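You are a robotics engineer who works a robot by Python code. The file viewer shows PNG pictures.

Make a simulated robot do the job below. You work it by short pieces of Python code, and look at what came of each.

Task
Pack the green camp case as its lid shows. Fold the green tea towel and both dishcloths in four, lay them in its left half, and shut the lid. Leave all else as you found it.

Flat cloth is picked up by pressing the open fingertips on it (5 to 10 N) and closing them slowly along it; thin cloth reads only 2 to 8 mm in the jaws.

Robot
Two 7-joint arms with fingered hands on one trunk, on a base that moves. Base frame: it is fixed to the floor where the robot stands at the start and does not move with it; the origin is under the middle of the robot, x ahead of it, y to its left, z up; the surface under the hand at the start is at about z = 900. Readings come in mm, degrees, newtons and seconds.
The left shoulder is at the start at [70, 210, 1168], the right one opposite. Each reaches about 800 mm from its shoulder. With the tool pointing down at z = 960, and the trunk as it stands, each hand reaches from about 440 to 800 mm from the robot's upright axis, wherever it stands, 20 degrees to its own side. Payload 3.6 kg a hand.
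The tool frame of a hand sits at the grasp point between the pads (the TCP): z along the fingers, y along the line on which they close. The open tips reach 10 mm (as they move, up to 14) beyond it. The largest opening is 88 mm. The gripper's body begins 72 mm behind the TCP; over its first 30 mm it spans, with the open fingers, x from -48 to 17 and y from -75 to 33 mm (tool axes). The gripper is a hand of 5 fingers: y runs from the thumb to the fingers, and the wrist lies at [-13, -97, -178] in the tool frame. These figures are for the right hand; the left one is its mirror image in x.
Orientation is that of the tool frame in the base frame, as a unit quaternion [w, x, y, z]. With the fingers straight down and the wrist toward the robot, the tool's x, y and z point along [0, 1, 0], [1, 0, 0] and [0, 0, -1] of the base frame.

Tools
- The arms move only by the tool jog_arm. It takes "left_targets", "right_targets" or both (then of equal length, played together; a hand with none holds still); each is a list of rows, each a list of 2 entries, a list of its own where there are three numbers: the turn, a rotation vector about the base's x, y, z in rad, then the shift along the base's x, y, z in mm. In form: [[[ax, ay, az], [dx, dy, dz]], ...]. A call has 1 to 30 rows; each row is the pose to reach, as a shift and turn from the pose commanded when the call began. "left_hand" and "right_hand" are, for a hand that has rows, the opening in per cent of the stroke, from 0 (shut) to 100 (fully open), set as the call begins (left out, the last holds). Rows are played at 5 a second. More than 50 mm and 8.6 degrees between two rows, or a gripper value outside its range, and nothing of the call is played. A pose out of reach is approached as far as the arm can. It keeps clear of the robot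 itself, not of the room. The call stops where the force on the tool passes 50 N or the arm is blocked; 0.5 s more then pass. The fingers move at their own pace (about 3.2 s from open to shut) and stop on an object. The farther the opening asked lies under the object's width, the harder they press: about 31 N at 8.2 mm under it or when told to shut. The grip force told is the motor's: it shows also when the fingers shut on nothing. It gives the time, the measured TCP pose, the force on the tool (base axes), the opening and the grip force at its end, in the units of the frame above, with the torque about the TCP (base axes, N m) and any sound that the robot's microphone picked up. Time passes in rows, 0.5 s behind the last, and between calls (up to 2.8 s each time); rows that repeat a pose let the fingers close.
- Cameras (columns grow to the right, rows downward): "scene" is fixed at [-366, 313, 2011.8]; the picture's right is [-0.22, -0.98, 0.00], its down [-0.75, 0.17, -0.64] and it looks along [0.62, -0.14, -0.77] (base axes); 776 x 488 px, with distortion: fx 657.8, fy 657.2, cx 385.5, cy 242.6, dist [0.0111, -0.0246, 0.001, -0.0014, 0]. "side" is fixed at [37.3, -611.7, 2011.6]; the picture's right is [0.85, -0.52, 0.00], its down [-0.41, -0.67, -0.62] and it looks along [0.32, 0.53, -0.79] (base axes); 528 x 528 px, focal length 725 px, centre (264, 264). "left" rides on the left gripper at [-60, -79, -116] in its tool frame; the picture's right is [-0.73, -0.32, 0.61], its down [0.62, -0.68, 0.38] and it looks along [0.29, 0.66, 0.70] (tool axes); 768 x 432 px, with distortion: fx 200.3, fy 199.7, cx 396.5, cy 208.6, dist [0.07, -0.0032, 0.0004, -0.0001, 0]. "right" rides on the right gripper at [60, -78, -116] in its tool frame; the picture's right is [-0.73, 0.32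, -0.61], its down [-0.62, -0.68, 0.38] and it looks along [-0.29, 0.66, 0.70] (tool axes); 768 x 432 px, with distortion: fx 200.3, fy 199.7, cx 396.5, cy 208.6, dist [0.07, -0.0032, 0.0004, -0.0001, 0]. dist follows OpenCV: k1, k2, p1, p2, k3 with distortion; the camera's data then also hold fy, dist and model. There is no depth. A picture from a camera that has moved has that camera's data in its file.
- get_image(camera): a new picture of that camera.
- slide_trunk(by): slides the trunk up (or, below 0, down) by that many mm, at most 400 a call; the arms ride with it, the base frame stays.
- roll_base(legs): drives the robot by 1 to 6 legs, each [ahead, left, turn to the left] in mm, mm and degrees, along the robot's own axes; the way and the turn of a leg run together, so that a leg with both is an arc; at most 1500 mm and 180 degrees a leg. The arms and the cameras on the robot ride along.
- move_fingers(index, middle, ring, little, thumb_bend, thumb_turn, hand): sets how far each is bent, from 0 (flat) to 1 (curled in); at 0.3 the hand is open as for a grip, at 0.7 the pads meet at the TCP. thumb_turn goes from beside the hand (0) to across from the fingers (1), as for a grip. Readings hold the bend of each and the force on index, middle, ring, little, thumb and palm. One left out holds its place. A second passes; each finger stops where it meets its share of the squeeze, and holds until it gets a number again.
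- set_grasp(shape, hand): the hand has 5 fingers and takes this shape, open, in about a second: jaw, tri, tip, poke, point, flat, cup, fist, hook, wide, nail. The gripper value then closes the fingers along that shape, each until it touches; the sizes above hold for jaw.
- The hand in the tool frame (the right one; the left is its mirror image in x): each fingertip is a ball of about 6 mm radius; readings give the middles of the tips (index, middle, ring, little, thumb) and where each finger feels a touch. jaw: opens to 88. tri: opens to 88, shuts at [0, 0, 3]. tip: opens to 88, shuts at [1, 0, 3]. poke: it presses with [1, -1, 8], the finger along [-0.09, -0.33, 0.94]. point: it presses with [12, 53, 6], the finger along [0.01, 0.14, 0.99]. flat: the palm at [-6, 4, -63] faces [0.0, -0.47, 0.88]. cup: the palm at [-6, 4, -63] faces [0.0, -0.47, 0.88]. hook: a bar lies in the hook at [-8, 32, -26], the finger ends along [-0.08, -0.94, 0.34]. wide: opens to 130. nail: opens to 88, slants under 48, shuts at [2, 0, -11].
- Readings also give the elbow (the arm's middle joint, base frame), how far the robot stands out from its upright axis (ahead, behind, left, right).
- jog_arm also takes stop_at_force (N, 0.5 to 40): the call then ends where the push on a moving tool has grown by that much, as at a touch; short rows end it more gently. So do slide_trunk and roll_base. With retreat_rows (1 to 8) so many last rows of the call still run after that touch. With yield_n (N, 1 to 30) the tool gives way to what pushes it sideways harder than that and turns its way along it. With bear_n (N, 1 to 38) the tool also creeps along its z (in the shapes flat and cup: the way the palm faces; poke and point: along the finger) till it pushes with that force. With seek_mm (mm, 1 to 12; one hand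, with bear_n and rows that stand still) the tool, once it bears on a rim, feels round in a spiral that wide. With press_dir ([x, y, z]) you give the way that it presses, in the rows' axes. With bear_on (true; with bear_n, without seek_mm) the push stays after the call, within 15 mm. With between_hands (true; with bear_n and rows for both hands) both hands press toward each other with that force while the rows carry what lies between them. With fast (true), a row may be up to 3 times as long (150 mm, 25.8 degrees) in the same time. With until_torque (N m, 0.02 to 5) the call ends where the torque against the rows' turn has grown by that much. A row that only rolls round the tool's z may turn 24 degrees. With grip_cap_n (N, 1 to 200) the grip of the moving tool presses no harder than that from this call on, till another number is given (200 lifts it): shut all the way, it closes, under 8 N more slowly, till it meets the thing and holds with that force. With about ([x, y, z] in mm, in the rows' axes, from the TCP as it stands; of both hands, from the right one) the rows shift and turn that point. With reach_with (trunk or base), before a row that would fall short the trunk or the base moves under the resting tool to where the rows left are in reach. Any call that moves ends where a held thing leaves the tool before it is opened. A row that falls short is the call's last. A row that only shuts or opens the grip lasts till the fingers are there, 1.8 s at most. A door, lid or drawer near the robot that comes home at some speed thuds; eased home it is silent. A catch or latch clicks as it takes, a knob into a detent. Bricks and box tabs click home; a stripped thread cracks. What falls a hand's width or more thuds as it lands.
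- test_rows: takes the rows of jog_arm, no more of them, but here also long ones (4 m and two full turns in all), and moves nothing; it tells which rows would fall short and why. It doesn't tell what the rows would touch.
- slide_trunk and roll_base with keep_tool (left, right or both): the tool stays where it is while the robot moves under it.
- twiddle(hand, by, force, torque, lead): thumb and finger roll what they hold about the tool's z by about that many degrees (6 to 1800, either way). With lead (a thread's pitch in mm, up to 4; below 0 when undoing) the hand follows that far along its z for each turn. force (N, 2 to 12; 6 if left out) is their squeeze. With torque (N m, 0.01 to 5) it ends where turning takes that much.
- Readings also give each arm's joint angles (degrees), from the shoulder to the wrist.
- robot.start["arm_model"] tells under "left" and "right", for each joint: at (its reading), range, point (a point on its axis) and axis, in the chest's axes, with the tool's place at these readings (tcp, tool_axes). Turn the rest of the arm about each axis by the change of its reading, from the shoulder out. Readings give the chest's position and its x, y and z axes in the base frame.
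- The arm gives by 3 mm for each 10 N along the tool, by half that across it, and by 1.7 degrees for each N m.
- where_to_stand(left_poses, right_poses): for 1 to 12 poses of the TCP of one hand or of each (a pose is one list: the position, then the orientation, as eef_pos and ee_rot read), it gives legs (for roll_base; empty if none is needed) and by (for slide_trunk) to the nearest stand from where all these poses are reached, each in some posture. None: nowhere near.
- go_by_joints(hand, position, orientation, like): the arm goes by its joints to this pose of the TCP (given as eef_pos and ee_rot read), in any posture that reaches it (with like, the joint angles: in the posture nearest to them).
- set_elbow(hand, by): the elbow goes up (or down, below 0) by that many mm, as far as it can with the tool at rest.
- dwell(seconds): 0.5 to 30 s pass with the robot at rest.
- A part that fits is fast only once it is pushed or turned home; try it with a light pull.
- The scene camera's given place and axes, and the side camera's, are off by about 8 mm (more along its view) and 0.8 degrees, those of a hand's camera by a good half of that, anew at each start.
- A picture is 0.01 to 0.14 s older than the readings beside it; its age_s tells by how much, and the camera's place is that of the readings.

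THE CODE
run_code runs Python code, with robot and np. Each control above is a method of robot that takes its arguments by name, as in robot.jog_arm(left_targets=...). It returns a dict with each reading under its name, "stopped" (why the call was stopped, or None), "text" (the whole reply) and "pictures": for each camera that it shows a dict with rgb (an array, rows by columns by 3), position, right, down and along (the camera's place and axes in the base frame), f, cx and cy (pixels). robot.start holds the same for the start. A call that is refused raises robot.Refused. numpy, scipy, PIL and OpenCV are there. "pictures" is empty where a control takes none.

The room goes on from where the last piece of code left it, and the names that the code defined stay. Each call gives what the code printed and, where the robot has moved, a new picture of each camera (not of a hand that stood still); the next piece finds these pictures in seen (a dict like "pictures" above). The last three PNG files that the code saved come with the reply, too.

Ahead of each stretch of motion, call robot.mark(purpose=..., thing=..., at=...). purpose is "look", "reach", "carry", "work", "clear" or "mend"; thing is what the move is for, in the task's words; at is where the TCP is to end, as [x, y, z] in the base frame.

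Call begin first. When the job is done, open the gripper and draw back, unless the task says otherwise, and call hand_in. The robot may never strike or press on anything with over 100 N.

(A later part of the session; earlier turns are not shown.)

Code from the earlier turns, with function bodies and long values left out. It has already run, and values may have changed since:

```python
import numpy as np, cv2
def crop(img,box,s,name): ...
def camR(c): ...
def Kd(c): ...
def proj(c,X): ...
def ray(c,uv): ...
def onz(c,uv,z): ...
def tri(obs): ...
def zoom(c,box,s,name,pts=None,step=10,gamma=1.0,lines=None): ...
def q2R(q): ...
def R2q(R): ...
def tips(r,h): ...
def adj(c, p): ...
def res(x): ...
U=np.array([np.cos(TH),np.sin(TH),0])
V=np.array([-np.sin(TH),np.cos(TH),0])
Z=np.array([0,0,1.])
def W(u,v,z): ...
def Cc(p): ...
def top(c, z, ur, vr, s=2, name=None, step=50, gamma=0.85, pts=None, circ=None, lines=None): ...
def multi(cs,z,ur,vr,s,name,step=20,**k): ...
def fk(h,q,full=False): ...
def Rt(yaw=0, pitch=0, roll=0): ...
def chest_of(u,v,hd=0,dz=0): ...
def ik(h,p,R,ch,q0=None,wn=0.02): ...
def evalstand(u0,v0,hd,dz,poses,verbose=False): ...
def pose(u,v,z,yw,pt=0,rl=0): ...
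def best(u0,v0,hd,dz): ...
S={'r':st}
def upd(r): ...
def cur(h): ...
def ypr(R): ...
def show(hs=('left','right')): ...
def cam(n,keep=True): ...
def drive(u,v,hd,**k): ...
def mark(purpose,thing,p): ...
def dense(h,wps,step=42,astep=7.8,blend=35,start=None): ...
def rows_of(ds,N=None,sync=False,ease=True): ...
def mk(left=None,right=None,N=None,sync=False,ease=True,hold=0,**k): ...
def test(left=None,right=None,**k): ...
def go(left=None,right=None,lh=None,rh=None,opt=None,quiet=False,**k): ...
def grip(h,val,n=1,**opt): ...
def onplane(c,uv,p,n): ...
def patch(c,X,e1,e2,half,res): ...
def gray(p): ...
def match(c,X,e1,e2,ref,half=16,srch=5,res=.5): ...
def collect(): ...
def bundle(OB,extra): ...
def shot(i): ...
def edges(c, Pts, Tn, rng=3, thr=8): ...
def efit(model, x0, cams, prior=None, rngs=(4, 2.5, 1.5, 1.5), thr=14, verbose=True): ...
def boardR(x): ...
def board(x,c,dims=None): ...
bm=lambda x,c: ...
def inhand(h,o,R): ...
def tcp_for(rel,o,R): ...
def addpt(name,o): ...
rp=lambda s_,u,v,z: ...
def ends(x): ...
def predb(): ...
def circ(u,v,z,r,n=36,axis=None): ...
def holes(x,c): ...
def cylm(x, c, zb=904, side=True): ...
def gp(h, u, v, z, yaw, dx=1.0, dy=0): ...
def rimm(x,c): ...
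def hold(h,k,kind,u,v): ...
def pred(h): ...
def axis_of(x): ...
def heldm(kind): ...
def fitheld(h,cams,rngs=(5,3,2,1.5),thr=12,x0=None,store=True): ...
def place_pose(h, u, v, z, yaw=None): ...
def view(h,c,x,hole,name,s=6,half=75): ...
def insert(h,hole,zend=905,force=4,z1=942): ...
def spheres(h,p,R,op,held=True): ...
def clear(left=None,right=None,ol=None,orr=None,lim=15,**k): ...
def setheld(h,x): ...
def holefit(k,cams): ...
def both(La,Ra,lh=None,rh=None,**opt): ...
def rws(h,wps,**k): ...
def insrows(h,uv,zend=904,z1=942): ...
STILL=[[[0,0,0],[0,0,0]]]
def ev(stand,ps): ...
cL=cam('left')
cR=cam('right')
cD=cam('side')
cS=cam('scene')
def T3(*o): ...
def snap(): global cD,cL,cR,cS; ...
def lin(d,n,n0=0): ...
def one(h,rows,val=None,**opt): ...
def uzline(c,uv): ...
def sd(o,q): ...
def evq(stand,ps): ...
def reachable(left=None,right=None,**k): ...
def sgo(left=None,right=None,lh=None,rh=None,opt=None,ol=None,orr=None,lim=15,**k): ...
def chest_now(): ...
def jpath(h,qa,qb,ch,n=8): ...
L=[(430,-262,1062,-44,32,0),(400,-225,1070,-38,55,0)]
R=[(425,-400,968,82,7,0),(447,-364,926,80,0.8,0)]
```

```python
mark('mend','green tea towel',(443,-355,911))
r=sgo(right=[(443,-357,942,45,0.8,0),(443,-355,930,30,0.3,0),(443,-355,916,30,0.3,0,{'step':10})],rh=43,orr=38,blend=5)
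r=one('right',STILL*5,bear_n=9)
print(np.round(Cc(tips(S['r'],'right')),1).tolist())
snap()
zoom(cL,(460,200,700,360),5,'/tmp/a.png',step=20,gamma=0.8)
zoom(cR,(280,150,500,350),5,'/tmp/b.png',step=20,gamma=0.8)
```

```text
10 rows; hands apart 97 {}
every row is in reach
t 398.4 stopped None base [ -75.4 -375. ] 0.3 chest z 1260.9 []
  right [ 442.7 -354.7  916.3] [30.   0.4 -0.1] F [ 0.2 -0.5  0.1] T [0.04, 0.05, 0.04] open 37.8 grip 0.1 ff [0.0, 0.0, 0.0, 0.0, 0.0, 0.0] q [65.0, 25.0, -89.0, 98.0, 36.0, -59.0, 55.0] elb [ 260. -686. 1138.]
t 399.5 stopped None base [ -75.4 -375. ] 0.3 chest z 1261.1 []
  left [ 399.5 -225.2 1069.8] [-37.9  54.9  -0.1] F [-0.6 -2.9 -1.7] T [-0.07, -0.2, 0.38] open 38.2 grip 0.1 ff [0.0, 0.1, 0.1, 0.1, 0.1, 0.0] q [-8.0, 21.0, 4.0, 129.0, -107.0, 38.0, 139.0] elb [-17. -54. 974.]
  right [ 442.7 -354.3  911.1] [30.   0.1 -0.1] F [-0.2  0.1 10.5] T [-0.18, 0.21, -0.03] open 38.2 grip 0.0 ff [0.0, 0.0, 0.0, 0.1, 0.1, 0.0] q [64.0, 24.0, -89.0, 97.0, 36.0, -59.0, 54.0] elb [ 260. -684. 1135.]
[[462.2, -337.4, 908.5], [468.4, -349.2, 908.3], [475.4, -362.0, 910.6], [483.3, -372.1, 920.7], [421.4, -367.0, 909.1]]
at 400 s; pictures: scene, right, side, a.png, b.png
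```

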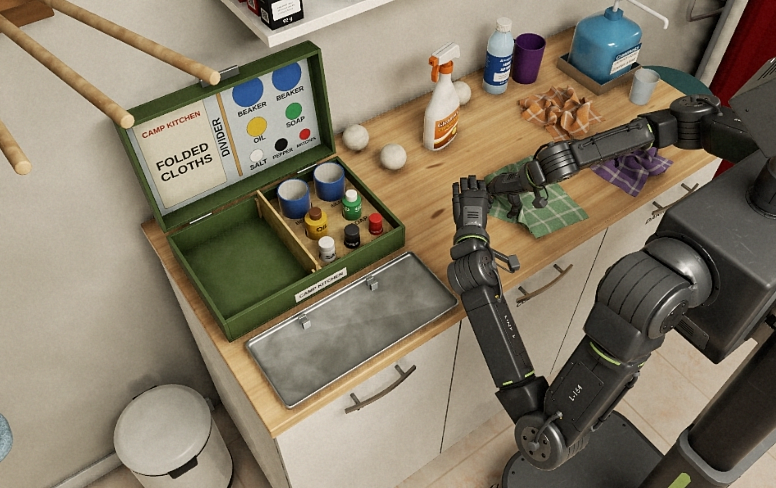

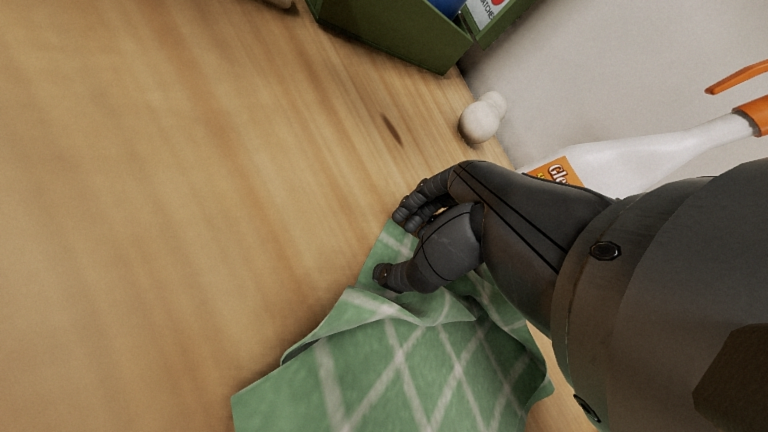

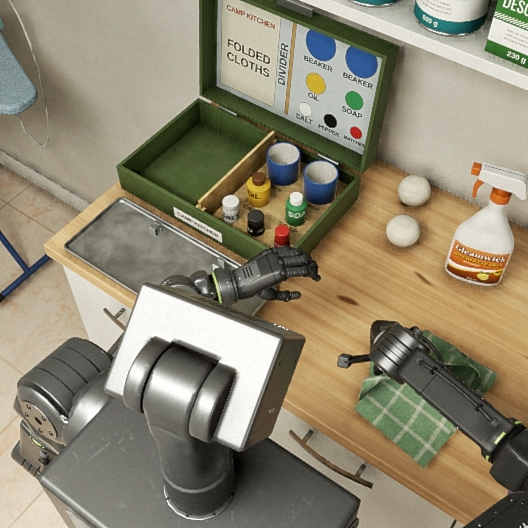

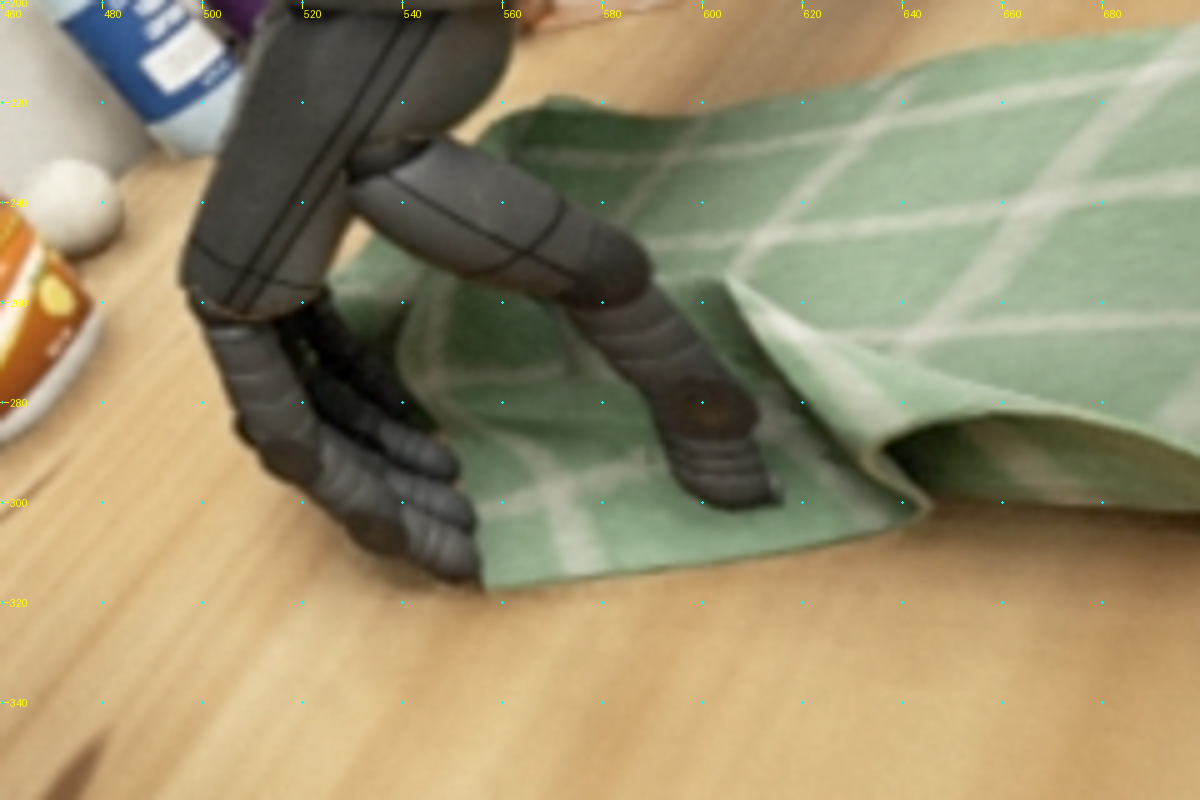

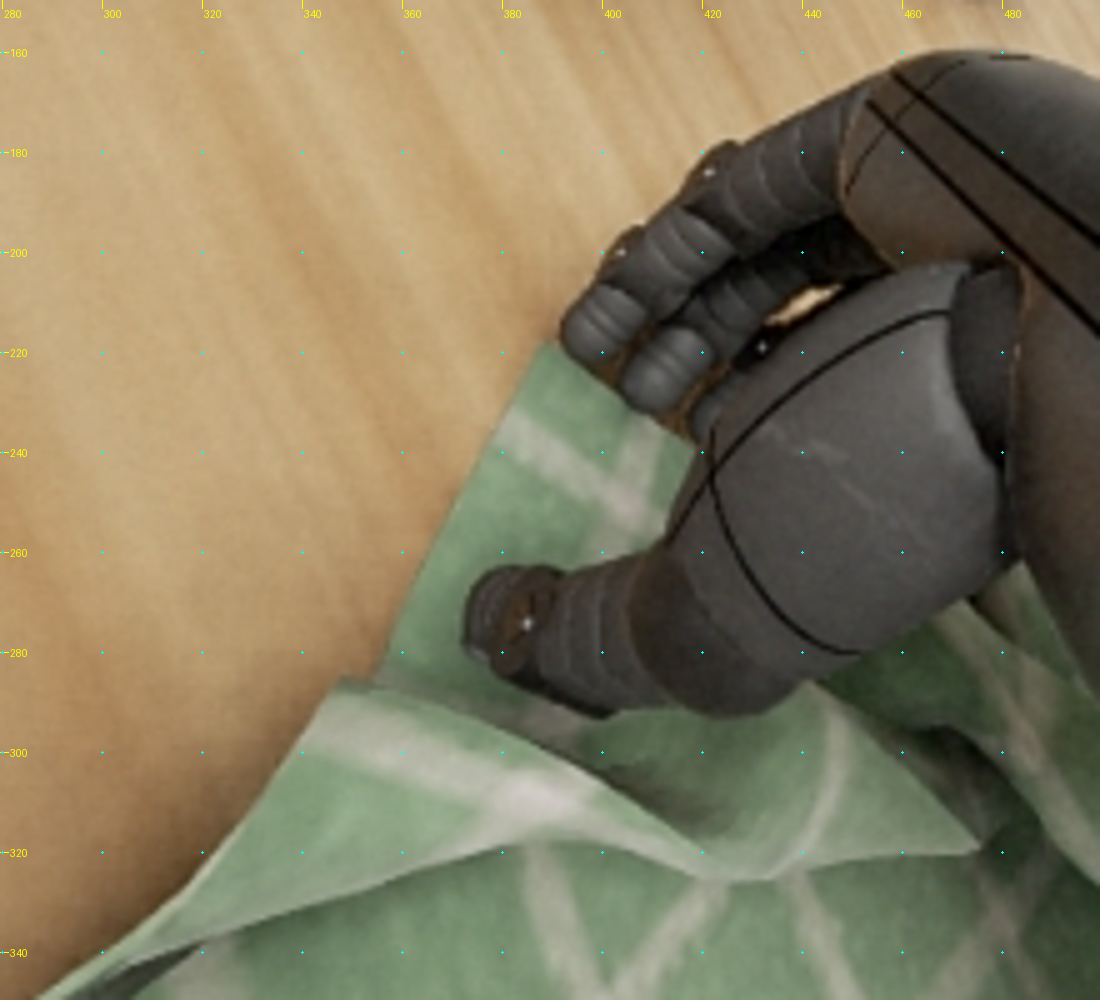

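```python
r=one('right',STILL*8,val=0,bear_n=9,grip_cap_n=7)
r=one('right',lin((-6,-8,35),3),val=0,grip_cap_n=18)
snap()
zoom(cL,(460,160,768,340),4,'/tmp/a.png',step=20,gamma=0.8)
multi([cD,cS],908,(280,580),(-560,-280),2,'/tmp/top.png',50)
```

```text
t 403.5 stopped None base [ -75.4 -375. ] 0.3 chest z 1261.0 []
  left [ 399.8 -225.6 1070. ] [-38.2  54.8   0.1] F [-0.4 -2.7 -1.6] T [-0.07, -0.18, 0.31] open 38.2 grip 0.1 ff [0.0, 0.0, 0.0, 0.0, 0.1, 0.0] q [-8.0, 21.0, 4.0, 129.0, -107.0, 38.0, 139.0] elb [-17. -54. 974.]
  right [ 442.9 -354.9  910.7] [30.   0.4 -0.2] F [ 0.3 -1.7  8.8] T [-0.09, 0.1, 0.01] open 0.4 grip 6.9 ff [0.0, 0.0, 0.0, 0.1, 0.0, 0.0] q [64.0, 24.0, -89.0, 97.0, 35.0, -58.0, 54.0] elb [ 260. -684. 1134.]
t 404.6 stopped None base [ -75.4 -374.9] 0.3 chest z 1260.9 []
  left [ 400.3 -225.2 1069.7] [-38.   54.8   0. ] F [ 0.  -2.6 -2.1] T [-0.14, -0.22, 0.29] open 38.2 grip 0.2 ff [0.0, 0.0, 0.0, 0.0, 0.0, 0.0] q [-8.0, 21.0, 4.0, 129.0, -107.0, 38.0, 139.0] elb [-17. -54. 974.]
  right [ 436.9 -363.   941.1] [30.   0.4 -0.2] F [ 0.1 -0.  -0.1] T [-0.01, 0.01, -0.03] open 0.0 grip 17.6 ff [0.0, 0.0, 0.1, 0.0, 0.1, 0.1] q [66.0, 27.0, -87.0, 103.0, 38.0, -62.0, 54.0] elb [ 260. -698. 1147.]
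at 405 s; pictures: scene, right, side, a.png, top.png
```

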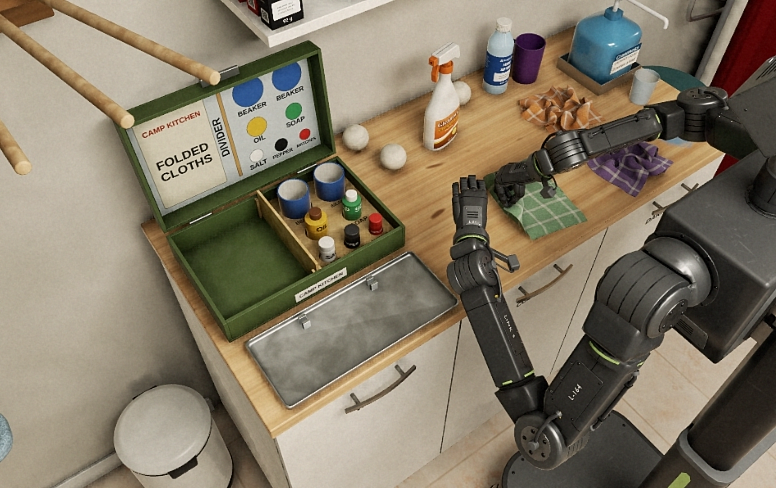

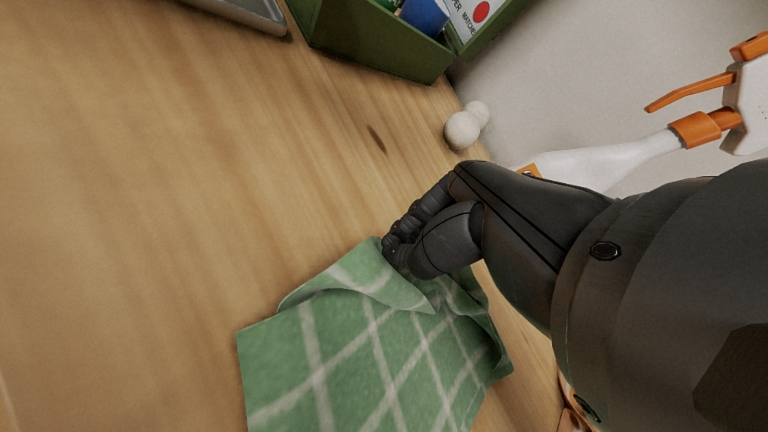

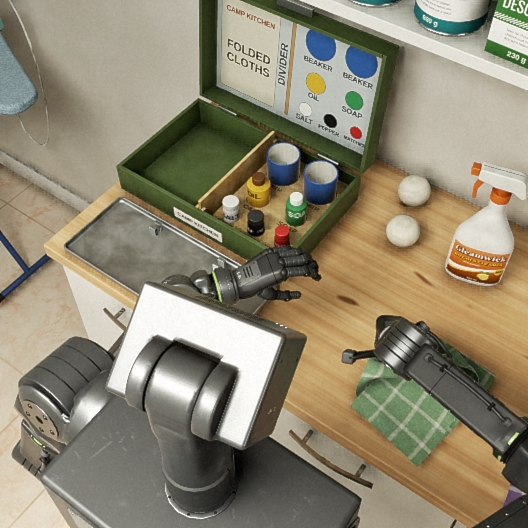

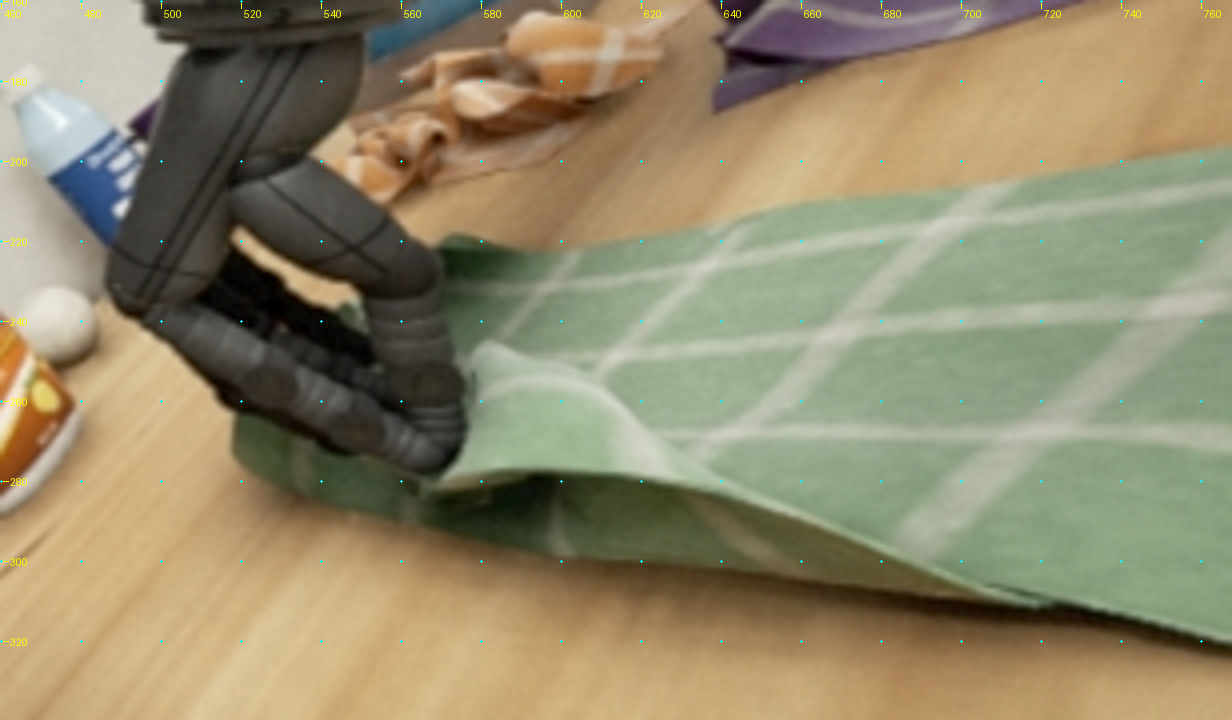

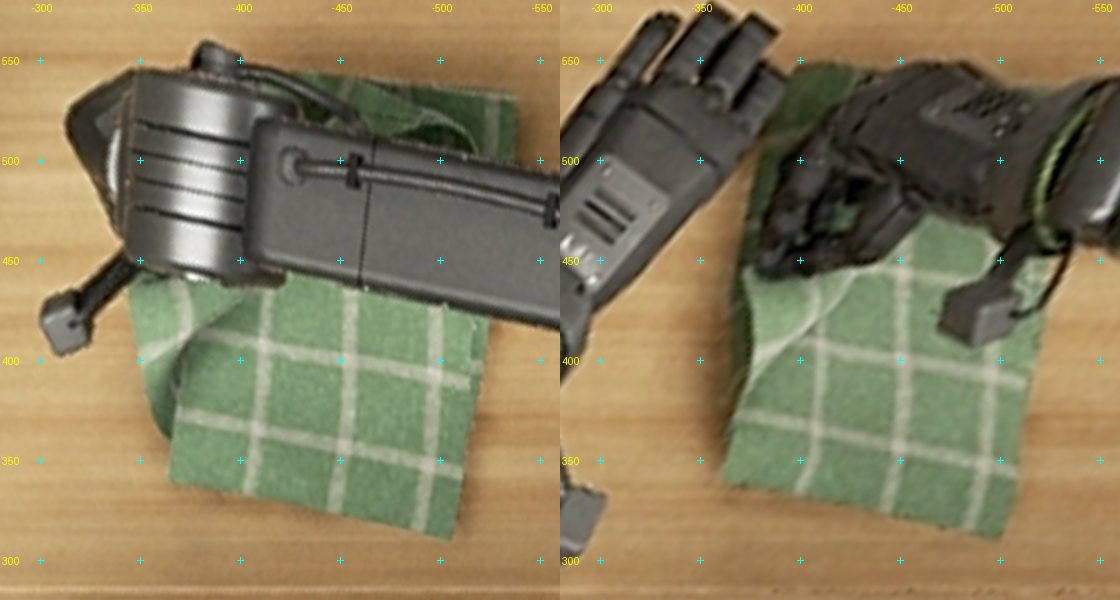

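```python
mark('work','green tea towel',(355,-458,936))
r=sgo(right=[(418,-395,975,50,6,0),(382,-430,968,68,16,0),(355,-458,936,78,26,0)],step=15)
snap()
zoom(cL,(460,140,768,340),4,'/tmp/a.png',step=20,gamma=0.8)
multi([cD,cS],908,(280,580),(-560,-280),2,'/tmp/top.png',50)
```

```text
12 rows; hands apart 104 {}
every row is in reach
t 408.2 stopped None base [ -75.4 -375. ] 0.3 chest z 1260.3 []
  right [ 354.9 -458.2  936.2] [78.  25.6  0.1] F [-0.   0.7 -1. ] T [0.09, -0.01, -0.03] open 0.0 grip 18.5 ff [0.1, 0.0, 0.1, 0.0, 0.0, 0.0] q [53.0, 58.0, -83.0, 109.0, 122.0, -25.0, -68.0] elb [ 149. -830. 1150.]
at 408 s; pictures: scene, right, side, a.png, top.png
```

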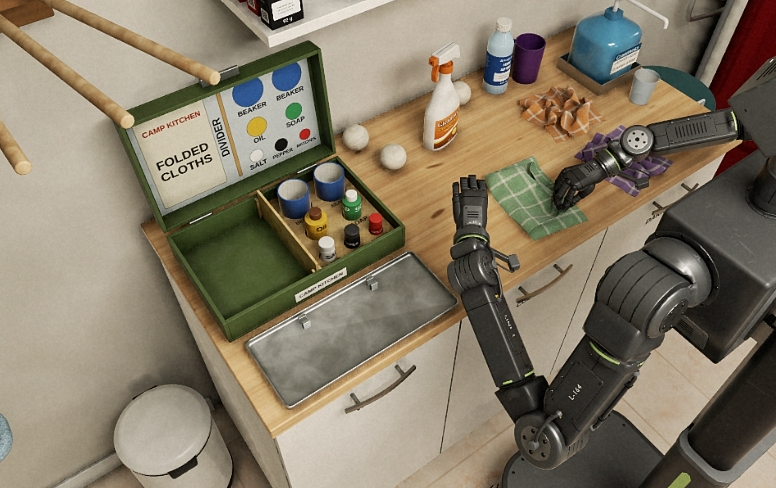

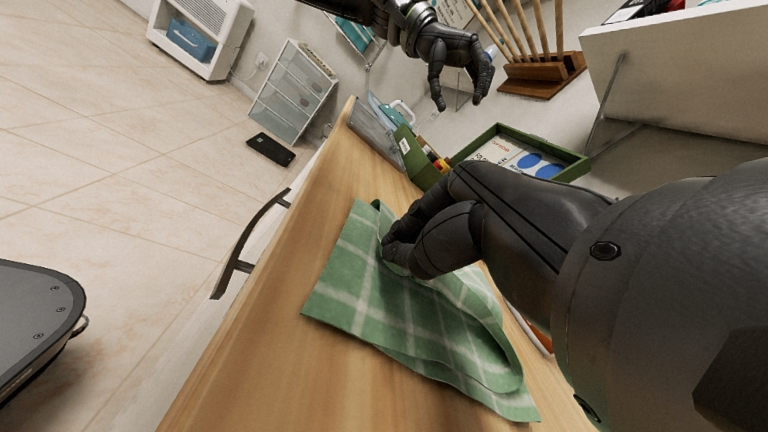

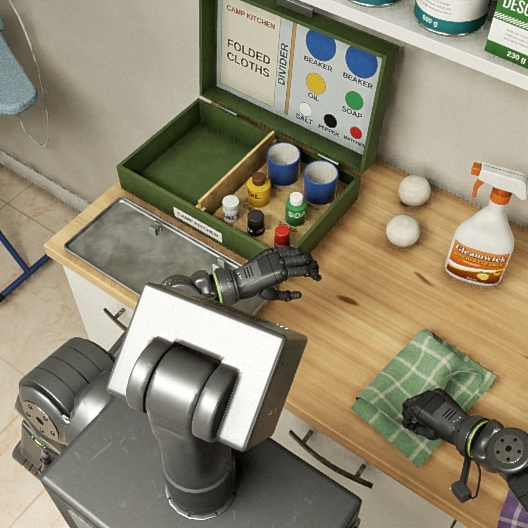

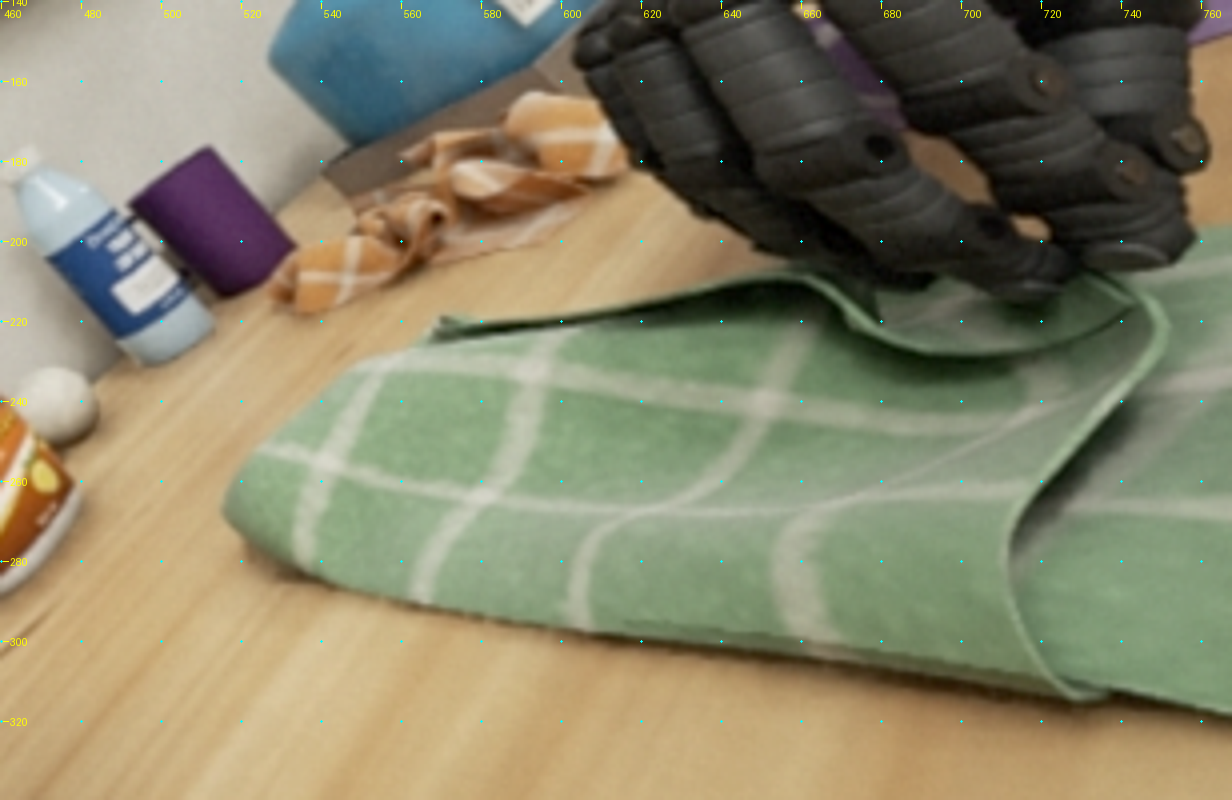

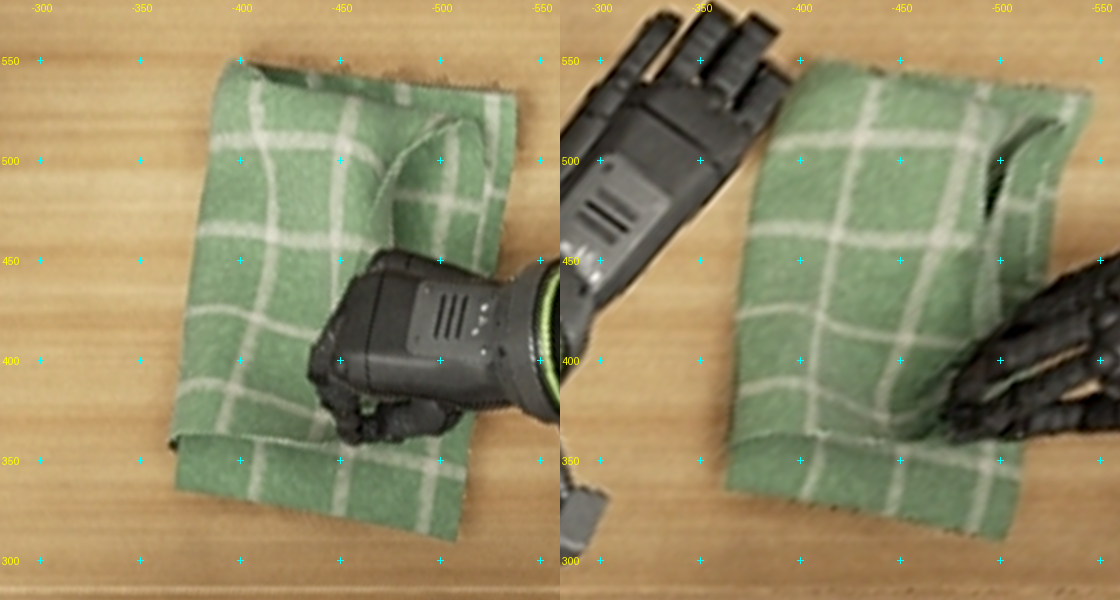

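```python
r=go(right=[(349,-470,935,78,26,0)],step=8)
mark('clear','green tea towel',(340,-512,985))
rows=STILL*4+[[[0,0,0],list(map(float,(-V*0.98-U*0.2)*a+Z*b))] for a,b in [(8,0),(20,1),(32,6),(42,22),(46,50)]]
r=one('right',rows,val=40)
snap()
zoom(cL,(460,140,768,340),4,'/tmp/a.png',step=20,gamma=0.8)
multi([cD,cS],908,(280,580),(-560,-280),2,'/tmp/top.png',50)
```

```text
t 409.4 stopped None base [ -75.4 -375. ] 0.3 chest z 1260.3 []
  right [ 348.9 -469.7  935.2] [78.1 26.1 -0.2] F [-0.5  0.7 -1.1] T [0.1, -0.03, -0.09] open 0.0 grip 18.3 ff [0.1, 0.0, 0.0, 0.1, 0.1, 0.0] q [50.0, 60.0, -80.0, 110.0, 124.0, -26.0, -72.0] elb [ 137. -837. 1150.]
t 412.6 stopped None base [ -75.4 -374.9] 0.3 chest z 1260.2 []
  left [ 400.3 -226.1 1069.7] [-38.2  54.8   0.1] F [-0.2 -2.3 -2.1] T [-0.13, -0.22, 0.28] open 38.2 grip 0.1 ff [0.1, 0.1, 0.0, 0.0, 0.1, 0.0] q [-8.0, 21.0, 4.0, 129.0, -107.0, 38.0, 140.0] elb [-16. -53. 973.]
  right [ 339.9 -515.   985. ] [78.1 26.1 -0.2] F [-0.8  0.1 -0.9] T [0.09, -0.07, -0.12] open 35.1 grip 0.1 ff [0.1, 0.0, 0.0, 0.0, 0.1, 0.0] q [52.0, 70.0, -77.0, 116.0, 130.0, -31.0, -73.0] elb [ 105. -864. 1186.]
at 413 s; pictures: scene, right, side, a.png, top.png
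```

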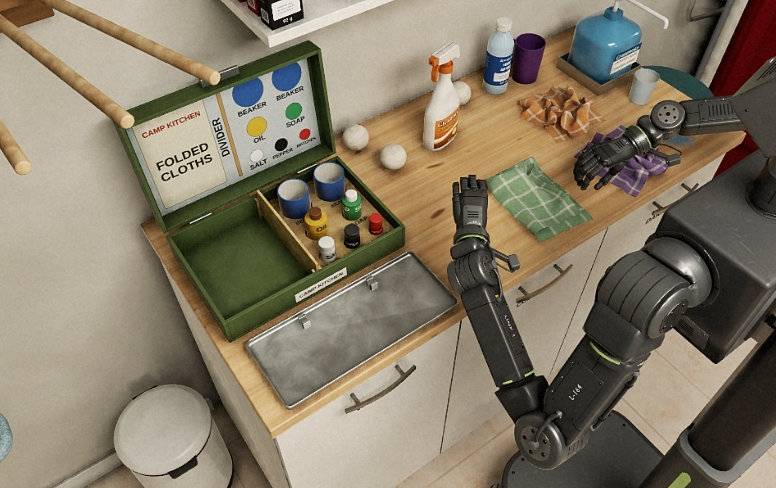

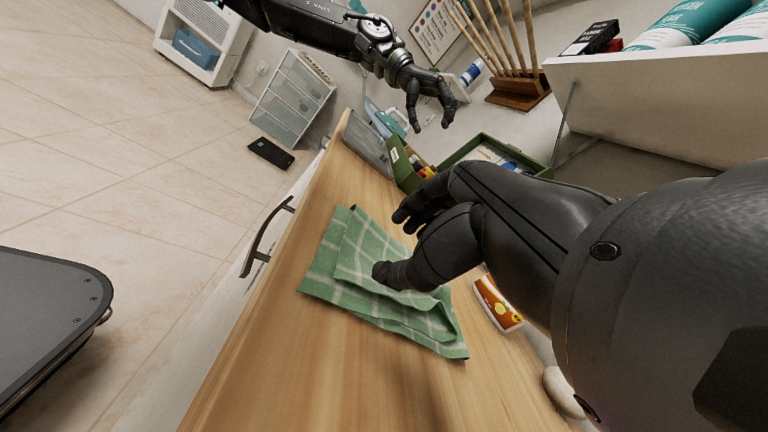

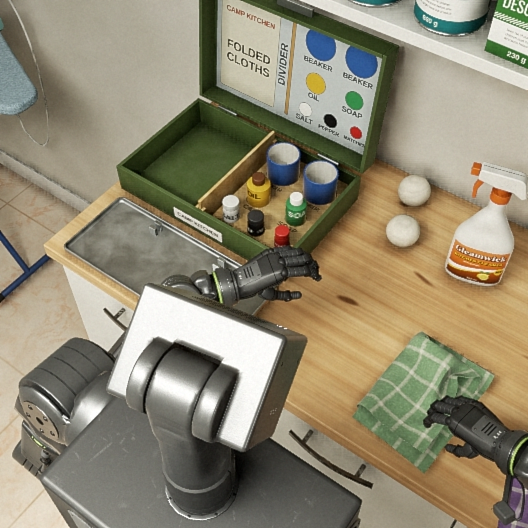

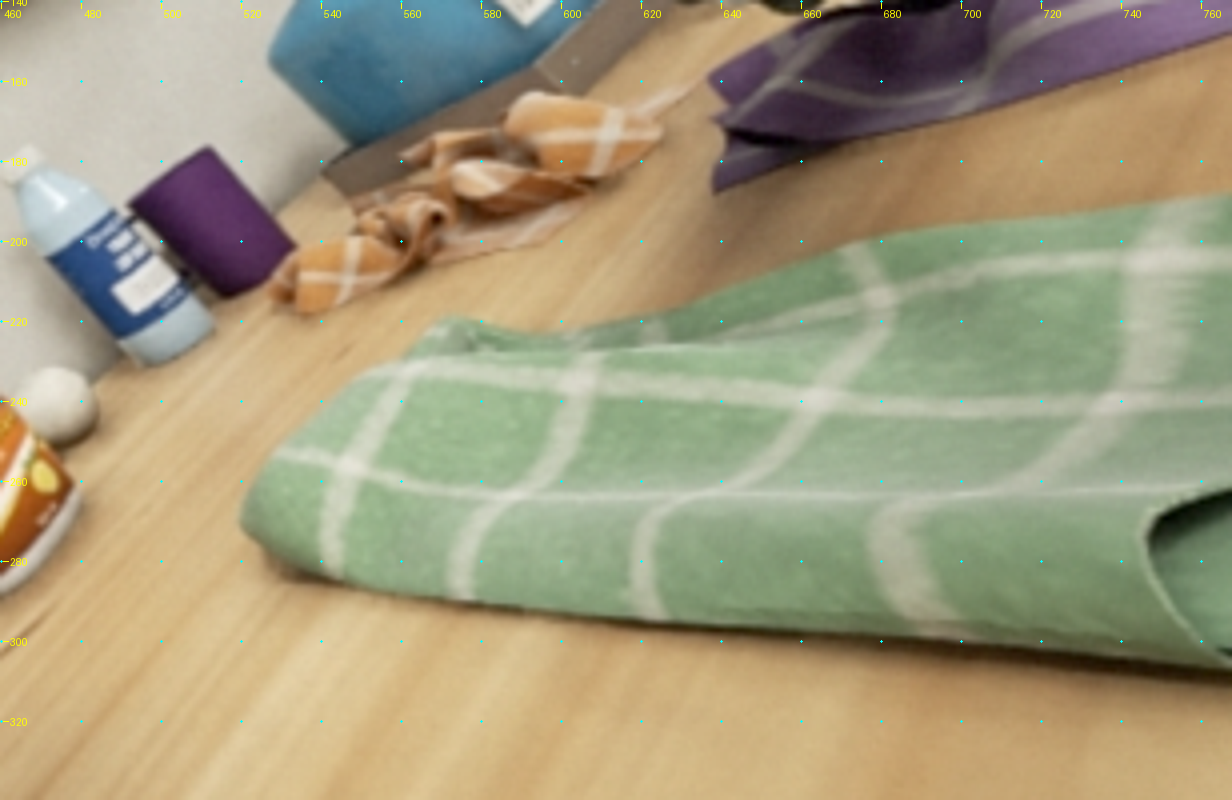

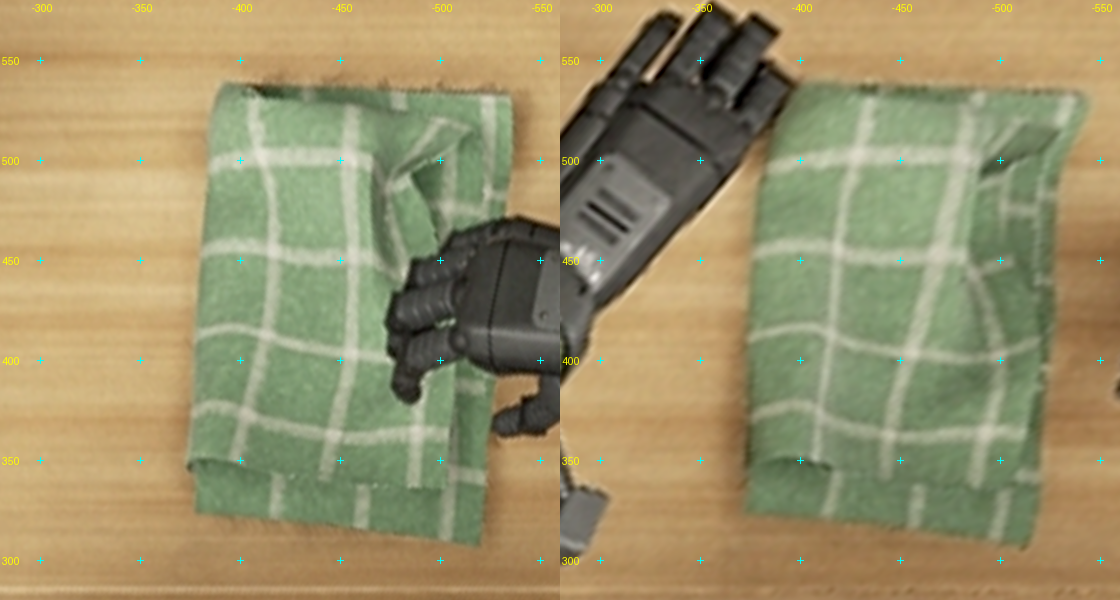

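```python
mark('work','green tea towel',(320,-450,918))
r=sgo(right=[(385,-465,965,84,8,0),(402,-452,940,86,0.8,0),(402,-452,922,86,0.8,0,{'step':12})],rh=80,orr=70,blend=12,step=28)
r=one('right',STILL*4,bear_n=4)
p,_=cur('right'); print(Cc(p))
rows=[[[0,0,float(np.radians(4)*f)],list(map(float,-U*84*f))] for f in (0.06,0.16,0.28,0.4,0.52,0.64,0.76,0.87,0.95,1)]
print(robot.test_rows(right_targets=rows)['text'][:200])
```

```text
7 rows; hands apart 192 {}
every row is in reach
t 414.6 stopped None base [ -75.4 -375. ] 0.3 chest z 1260.2 []
  right [ 402.2 -451.9  921.9] [86.   0.9  0.4] F [-0.1  0.2  0.6] T [-0.07, -0.01, 0.01] open 70.6 grip 0.1 ff [0.0, 0.1, 0.1, 0.1, 0.1, 0.0] q [70.0, 43.0, -91.0, 97.0, 98.0, -46.0, -42.0] elb [ 227. -771. 1174.]
t 415.8 stopped None base [ -75.4 -375. ] 0.3 chest z 1260.2 []
  left [ 400.3 -225.7 1069.7] [-38.   54.8   0. ] F [-0.6 -2.6 -1.9] T [-0.11, -0.2, 0.34] open 38.2 grip 0.0 ff [0.0, 0.0, 0.0, 0.0, 0.1, 0.0] q [-8.0, 21.0, 5.0, 129.0, -107.0, 38.0, 140.0] elb [-17. -54. 973.]
  right [ 402.2 -451.3  917.1] [86.   0.9  0.3] F [0.  0.3 0.3] T [-0.07, 0.02, 0.0] open 70.6 grip 0.1 ff [0.1, 0.1, 0.1, 0.0, 0.0, 0.1] q [69.0, 42.0, -91.0, 96.0, 98.0, -46.0, -43.0] elb [ 227. -769. 1171.]
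[ 402.2 -451.3  917.1]
every row is in reach
right fingertips at the last pose, as now bent (base frame): [[447.0, -259.0, 915.0], [461.0, -253.0, 914.0], [473.0, -248.0, 917.0], [485.0, -243.0, 931.0], [484.0, -334.0, 914.
at 416 s; pictures: scene, right, side
```

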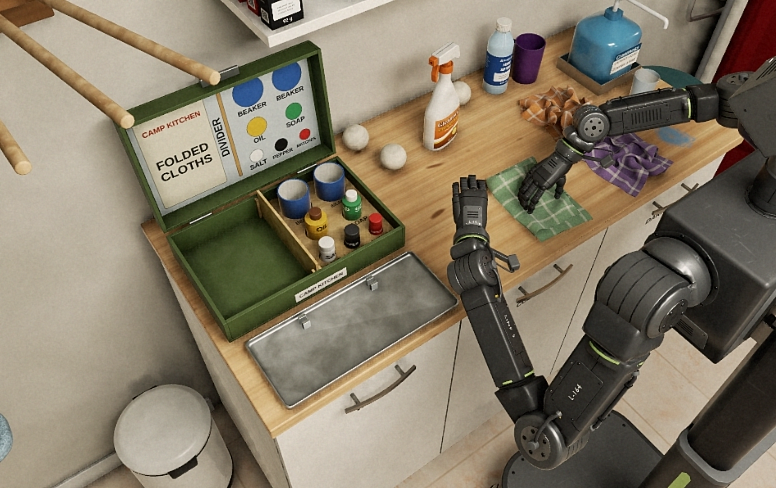

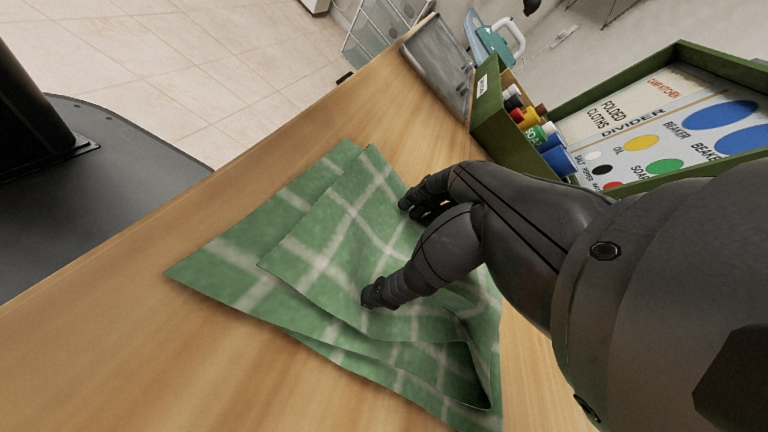

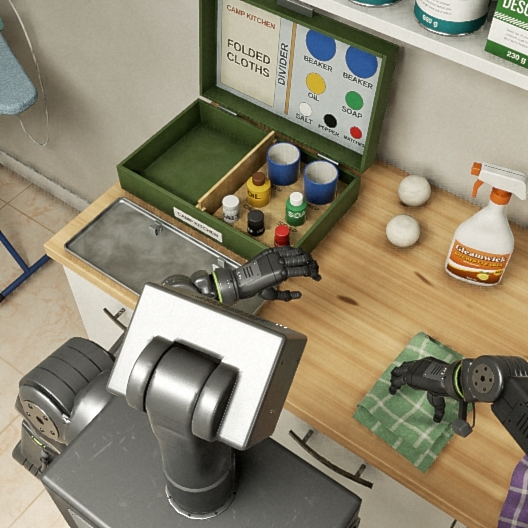

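```python
rows=STILL*5+[[[0,0,float(np.radians(4)*f)],list(map(float,-U*84*f))] for f in (0.06,0.14,0.23,0.3)]
r=one('right',rows,bear_n=5)
snap()
multi([cD,cS],908,(230,580),(-560,-280),2,'/tmp/top.png',50)
```

```text
t 418.2 stopped None base [ -75.4 -374.9] 0.3 chest z 1260.2 []
  left [ 400.1 -225.6 1069.7] [-38.   54.8   0. ] F [-0.8 -2.5 -2.3] T [-0.14, -0.25, 0.35] open 38.2 grip 0.1 ff [0.0, 0.1, 0.0, 0.1, 0.0, 0.0] q [-8.0, 21.0, 5.0, 129.0, -107.0, 38.0, 140.0] elb [-17. -53. 973.]
  right [ 377.6 -451.4  913.6] [87.2  0.8  0.2] F [1.8 0.1 4.9] T [-0.12, 0.01, 0.03] open 71.4 grip 0.1 ff [0.1, 0.0, 0.0, 0.1, 0.0, 0.1] q [68.0, 45.0, -92.0, 101.0, 95.0, -44.0, -40.0] elb [ 218. -780. 1170.]
at 418 s; pictures: scene, right, side, top.png
```

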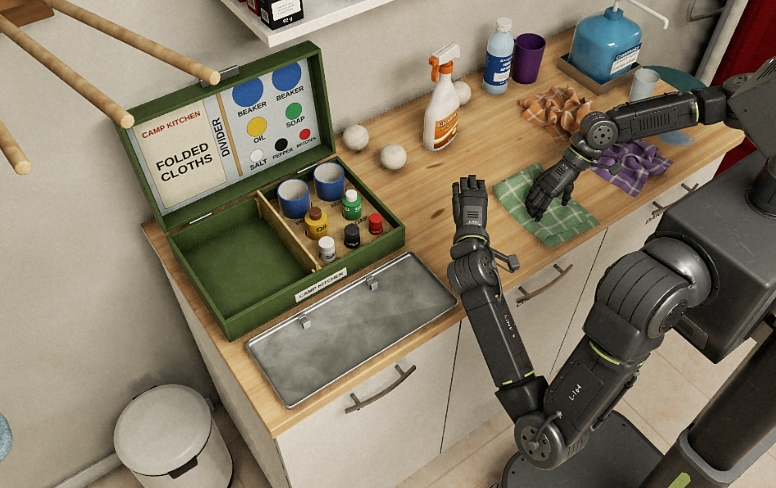

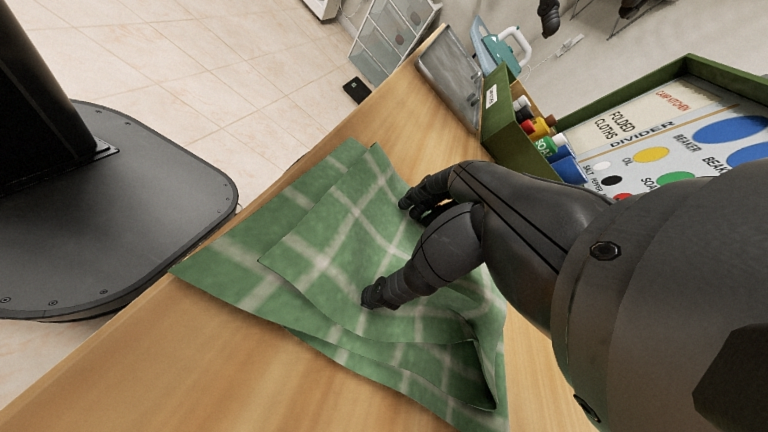

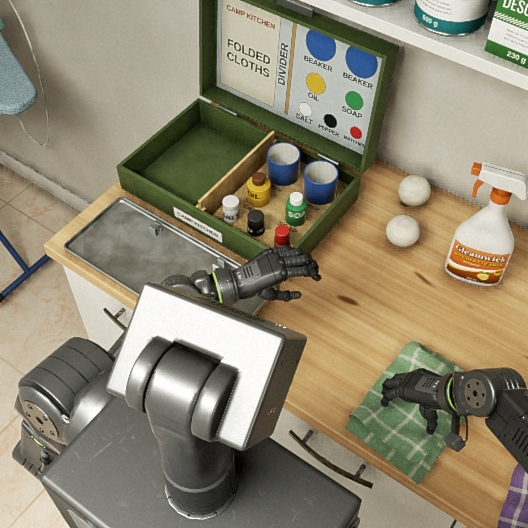

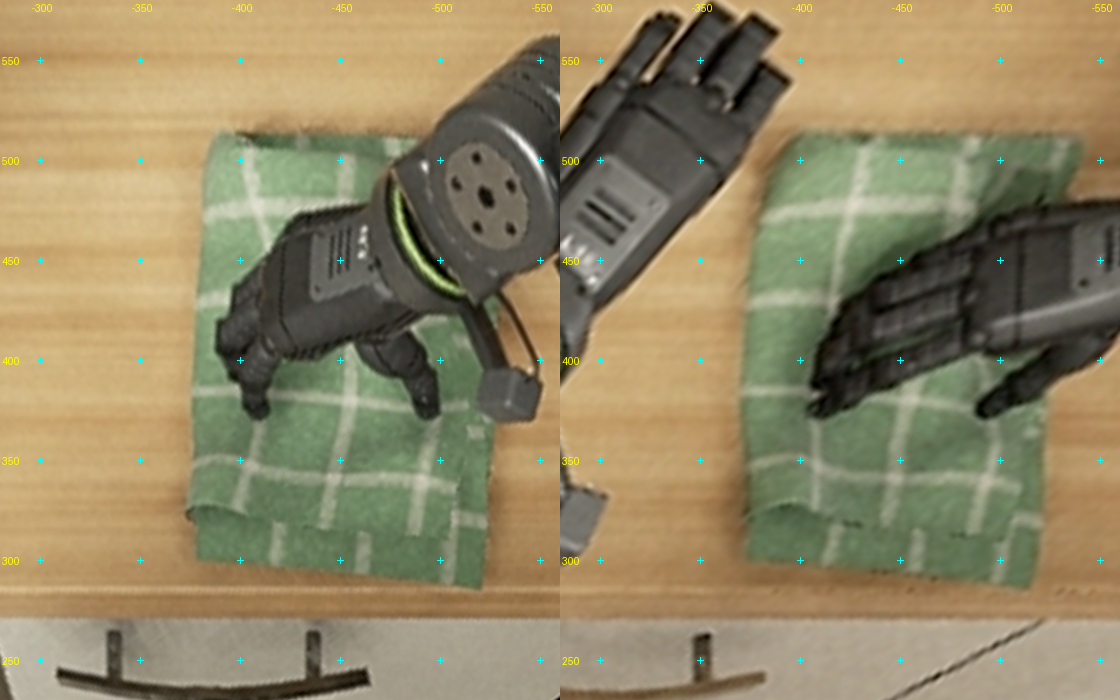

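```python
rows=[[[0,0,float(np.radians(3)*f)],list(map(float,-U*64*f))] for f in (0.1,0.25,0.42,0.6,0.77,0.92,1)]
r=one('right',rows,bear_n=5)
mark('clear','green tea towel',(370,-640,1060))
r=sgo(right=[(318,-458,965,88,3,0),(345,-550,1040,65,12,0),(380,-650,1070,35,20,0)],rh=43)
snap()
zoom(cD,(280,330,480,520),5,'/tmp/a.png',step=10)
zoom(cS,(490,160,650,320),6,'/tmp/b.png',step=10)
```

```text
t 420.2 stopped None base [ -75.4 -375. ] 0.3 chest z 1260.2 []
  left [ 400.3 -225.7 1069.6] [-38.   54.8   0. ] F [-0.6 -2.6 -2.1] T [-0.13, -0.23, 0.35] open 38.2 grip 0.0 ff [0.1, 0.0, 0.0, 0.0, 0.1, 0.0] q [-8.0, 21.0, 4.0, 129.0, -107.0, 38.0, 140.0] elb [-17. -53. 973.]
  right [ 313.9 -451.1  914.4] [90.4  0.9  0. ] F [1.3 0.  7. ] T [-0.17, -0.06, 0.02] open 66.7 grip 1.7 ff [0.0, 0.0, 0.0, 0.1, 0.1, 0.0] q [66.0, 50.0, -94.0, 115.0, 86.0, -42.0, -32.0] elb [ 197. -801. 1170.]
10 rows; hands apart 206 {}
every row is in reach
t 421.5 stopped stopped in row 3 (right hand): the held thing left the tool; the commanded pose is now the measured one base [ -75.4 -375. ] 0.3 chest z 1260.2 []
  right [ 326.6 -489.6  987.1] [80.2  5.8 -0.2] F [-0.2 -0.1  0.4] T [-0.01, 0.0, -0.02] open 35.1 grip 0.1 ff [0.1, 0.1, 0.0, 0.1, 0.1, 0.1] q [70.0, 62.0, -88.0, 123.0, 92.0, -42.0, -28.0] elb [ 155. -843. 1203.]
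at 422 s; pictures: scene, right, side, a.png, b.png
```

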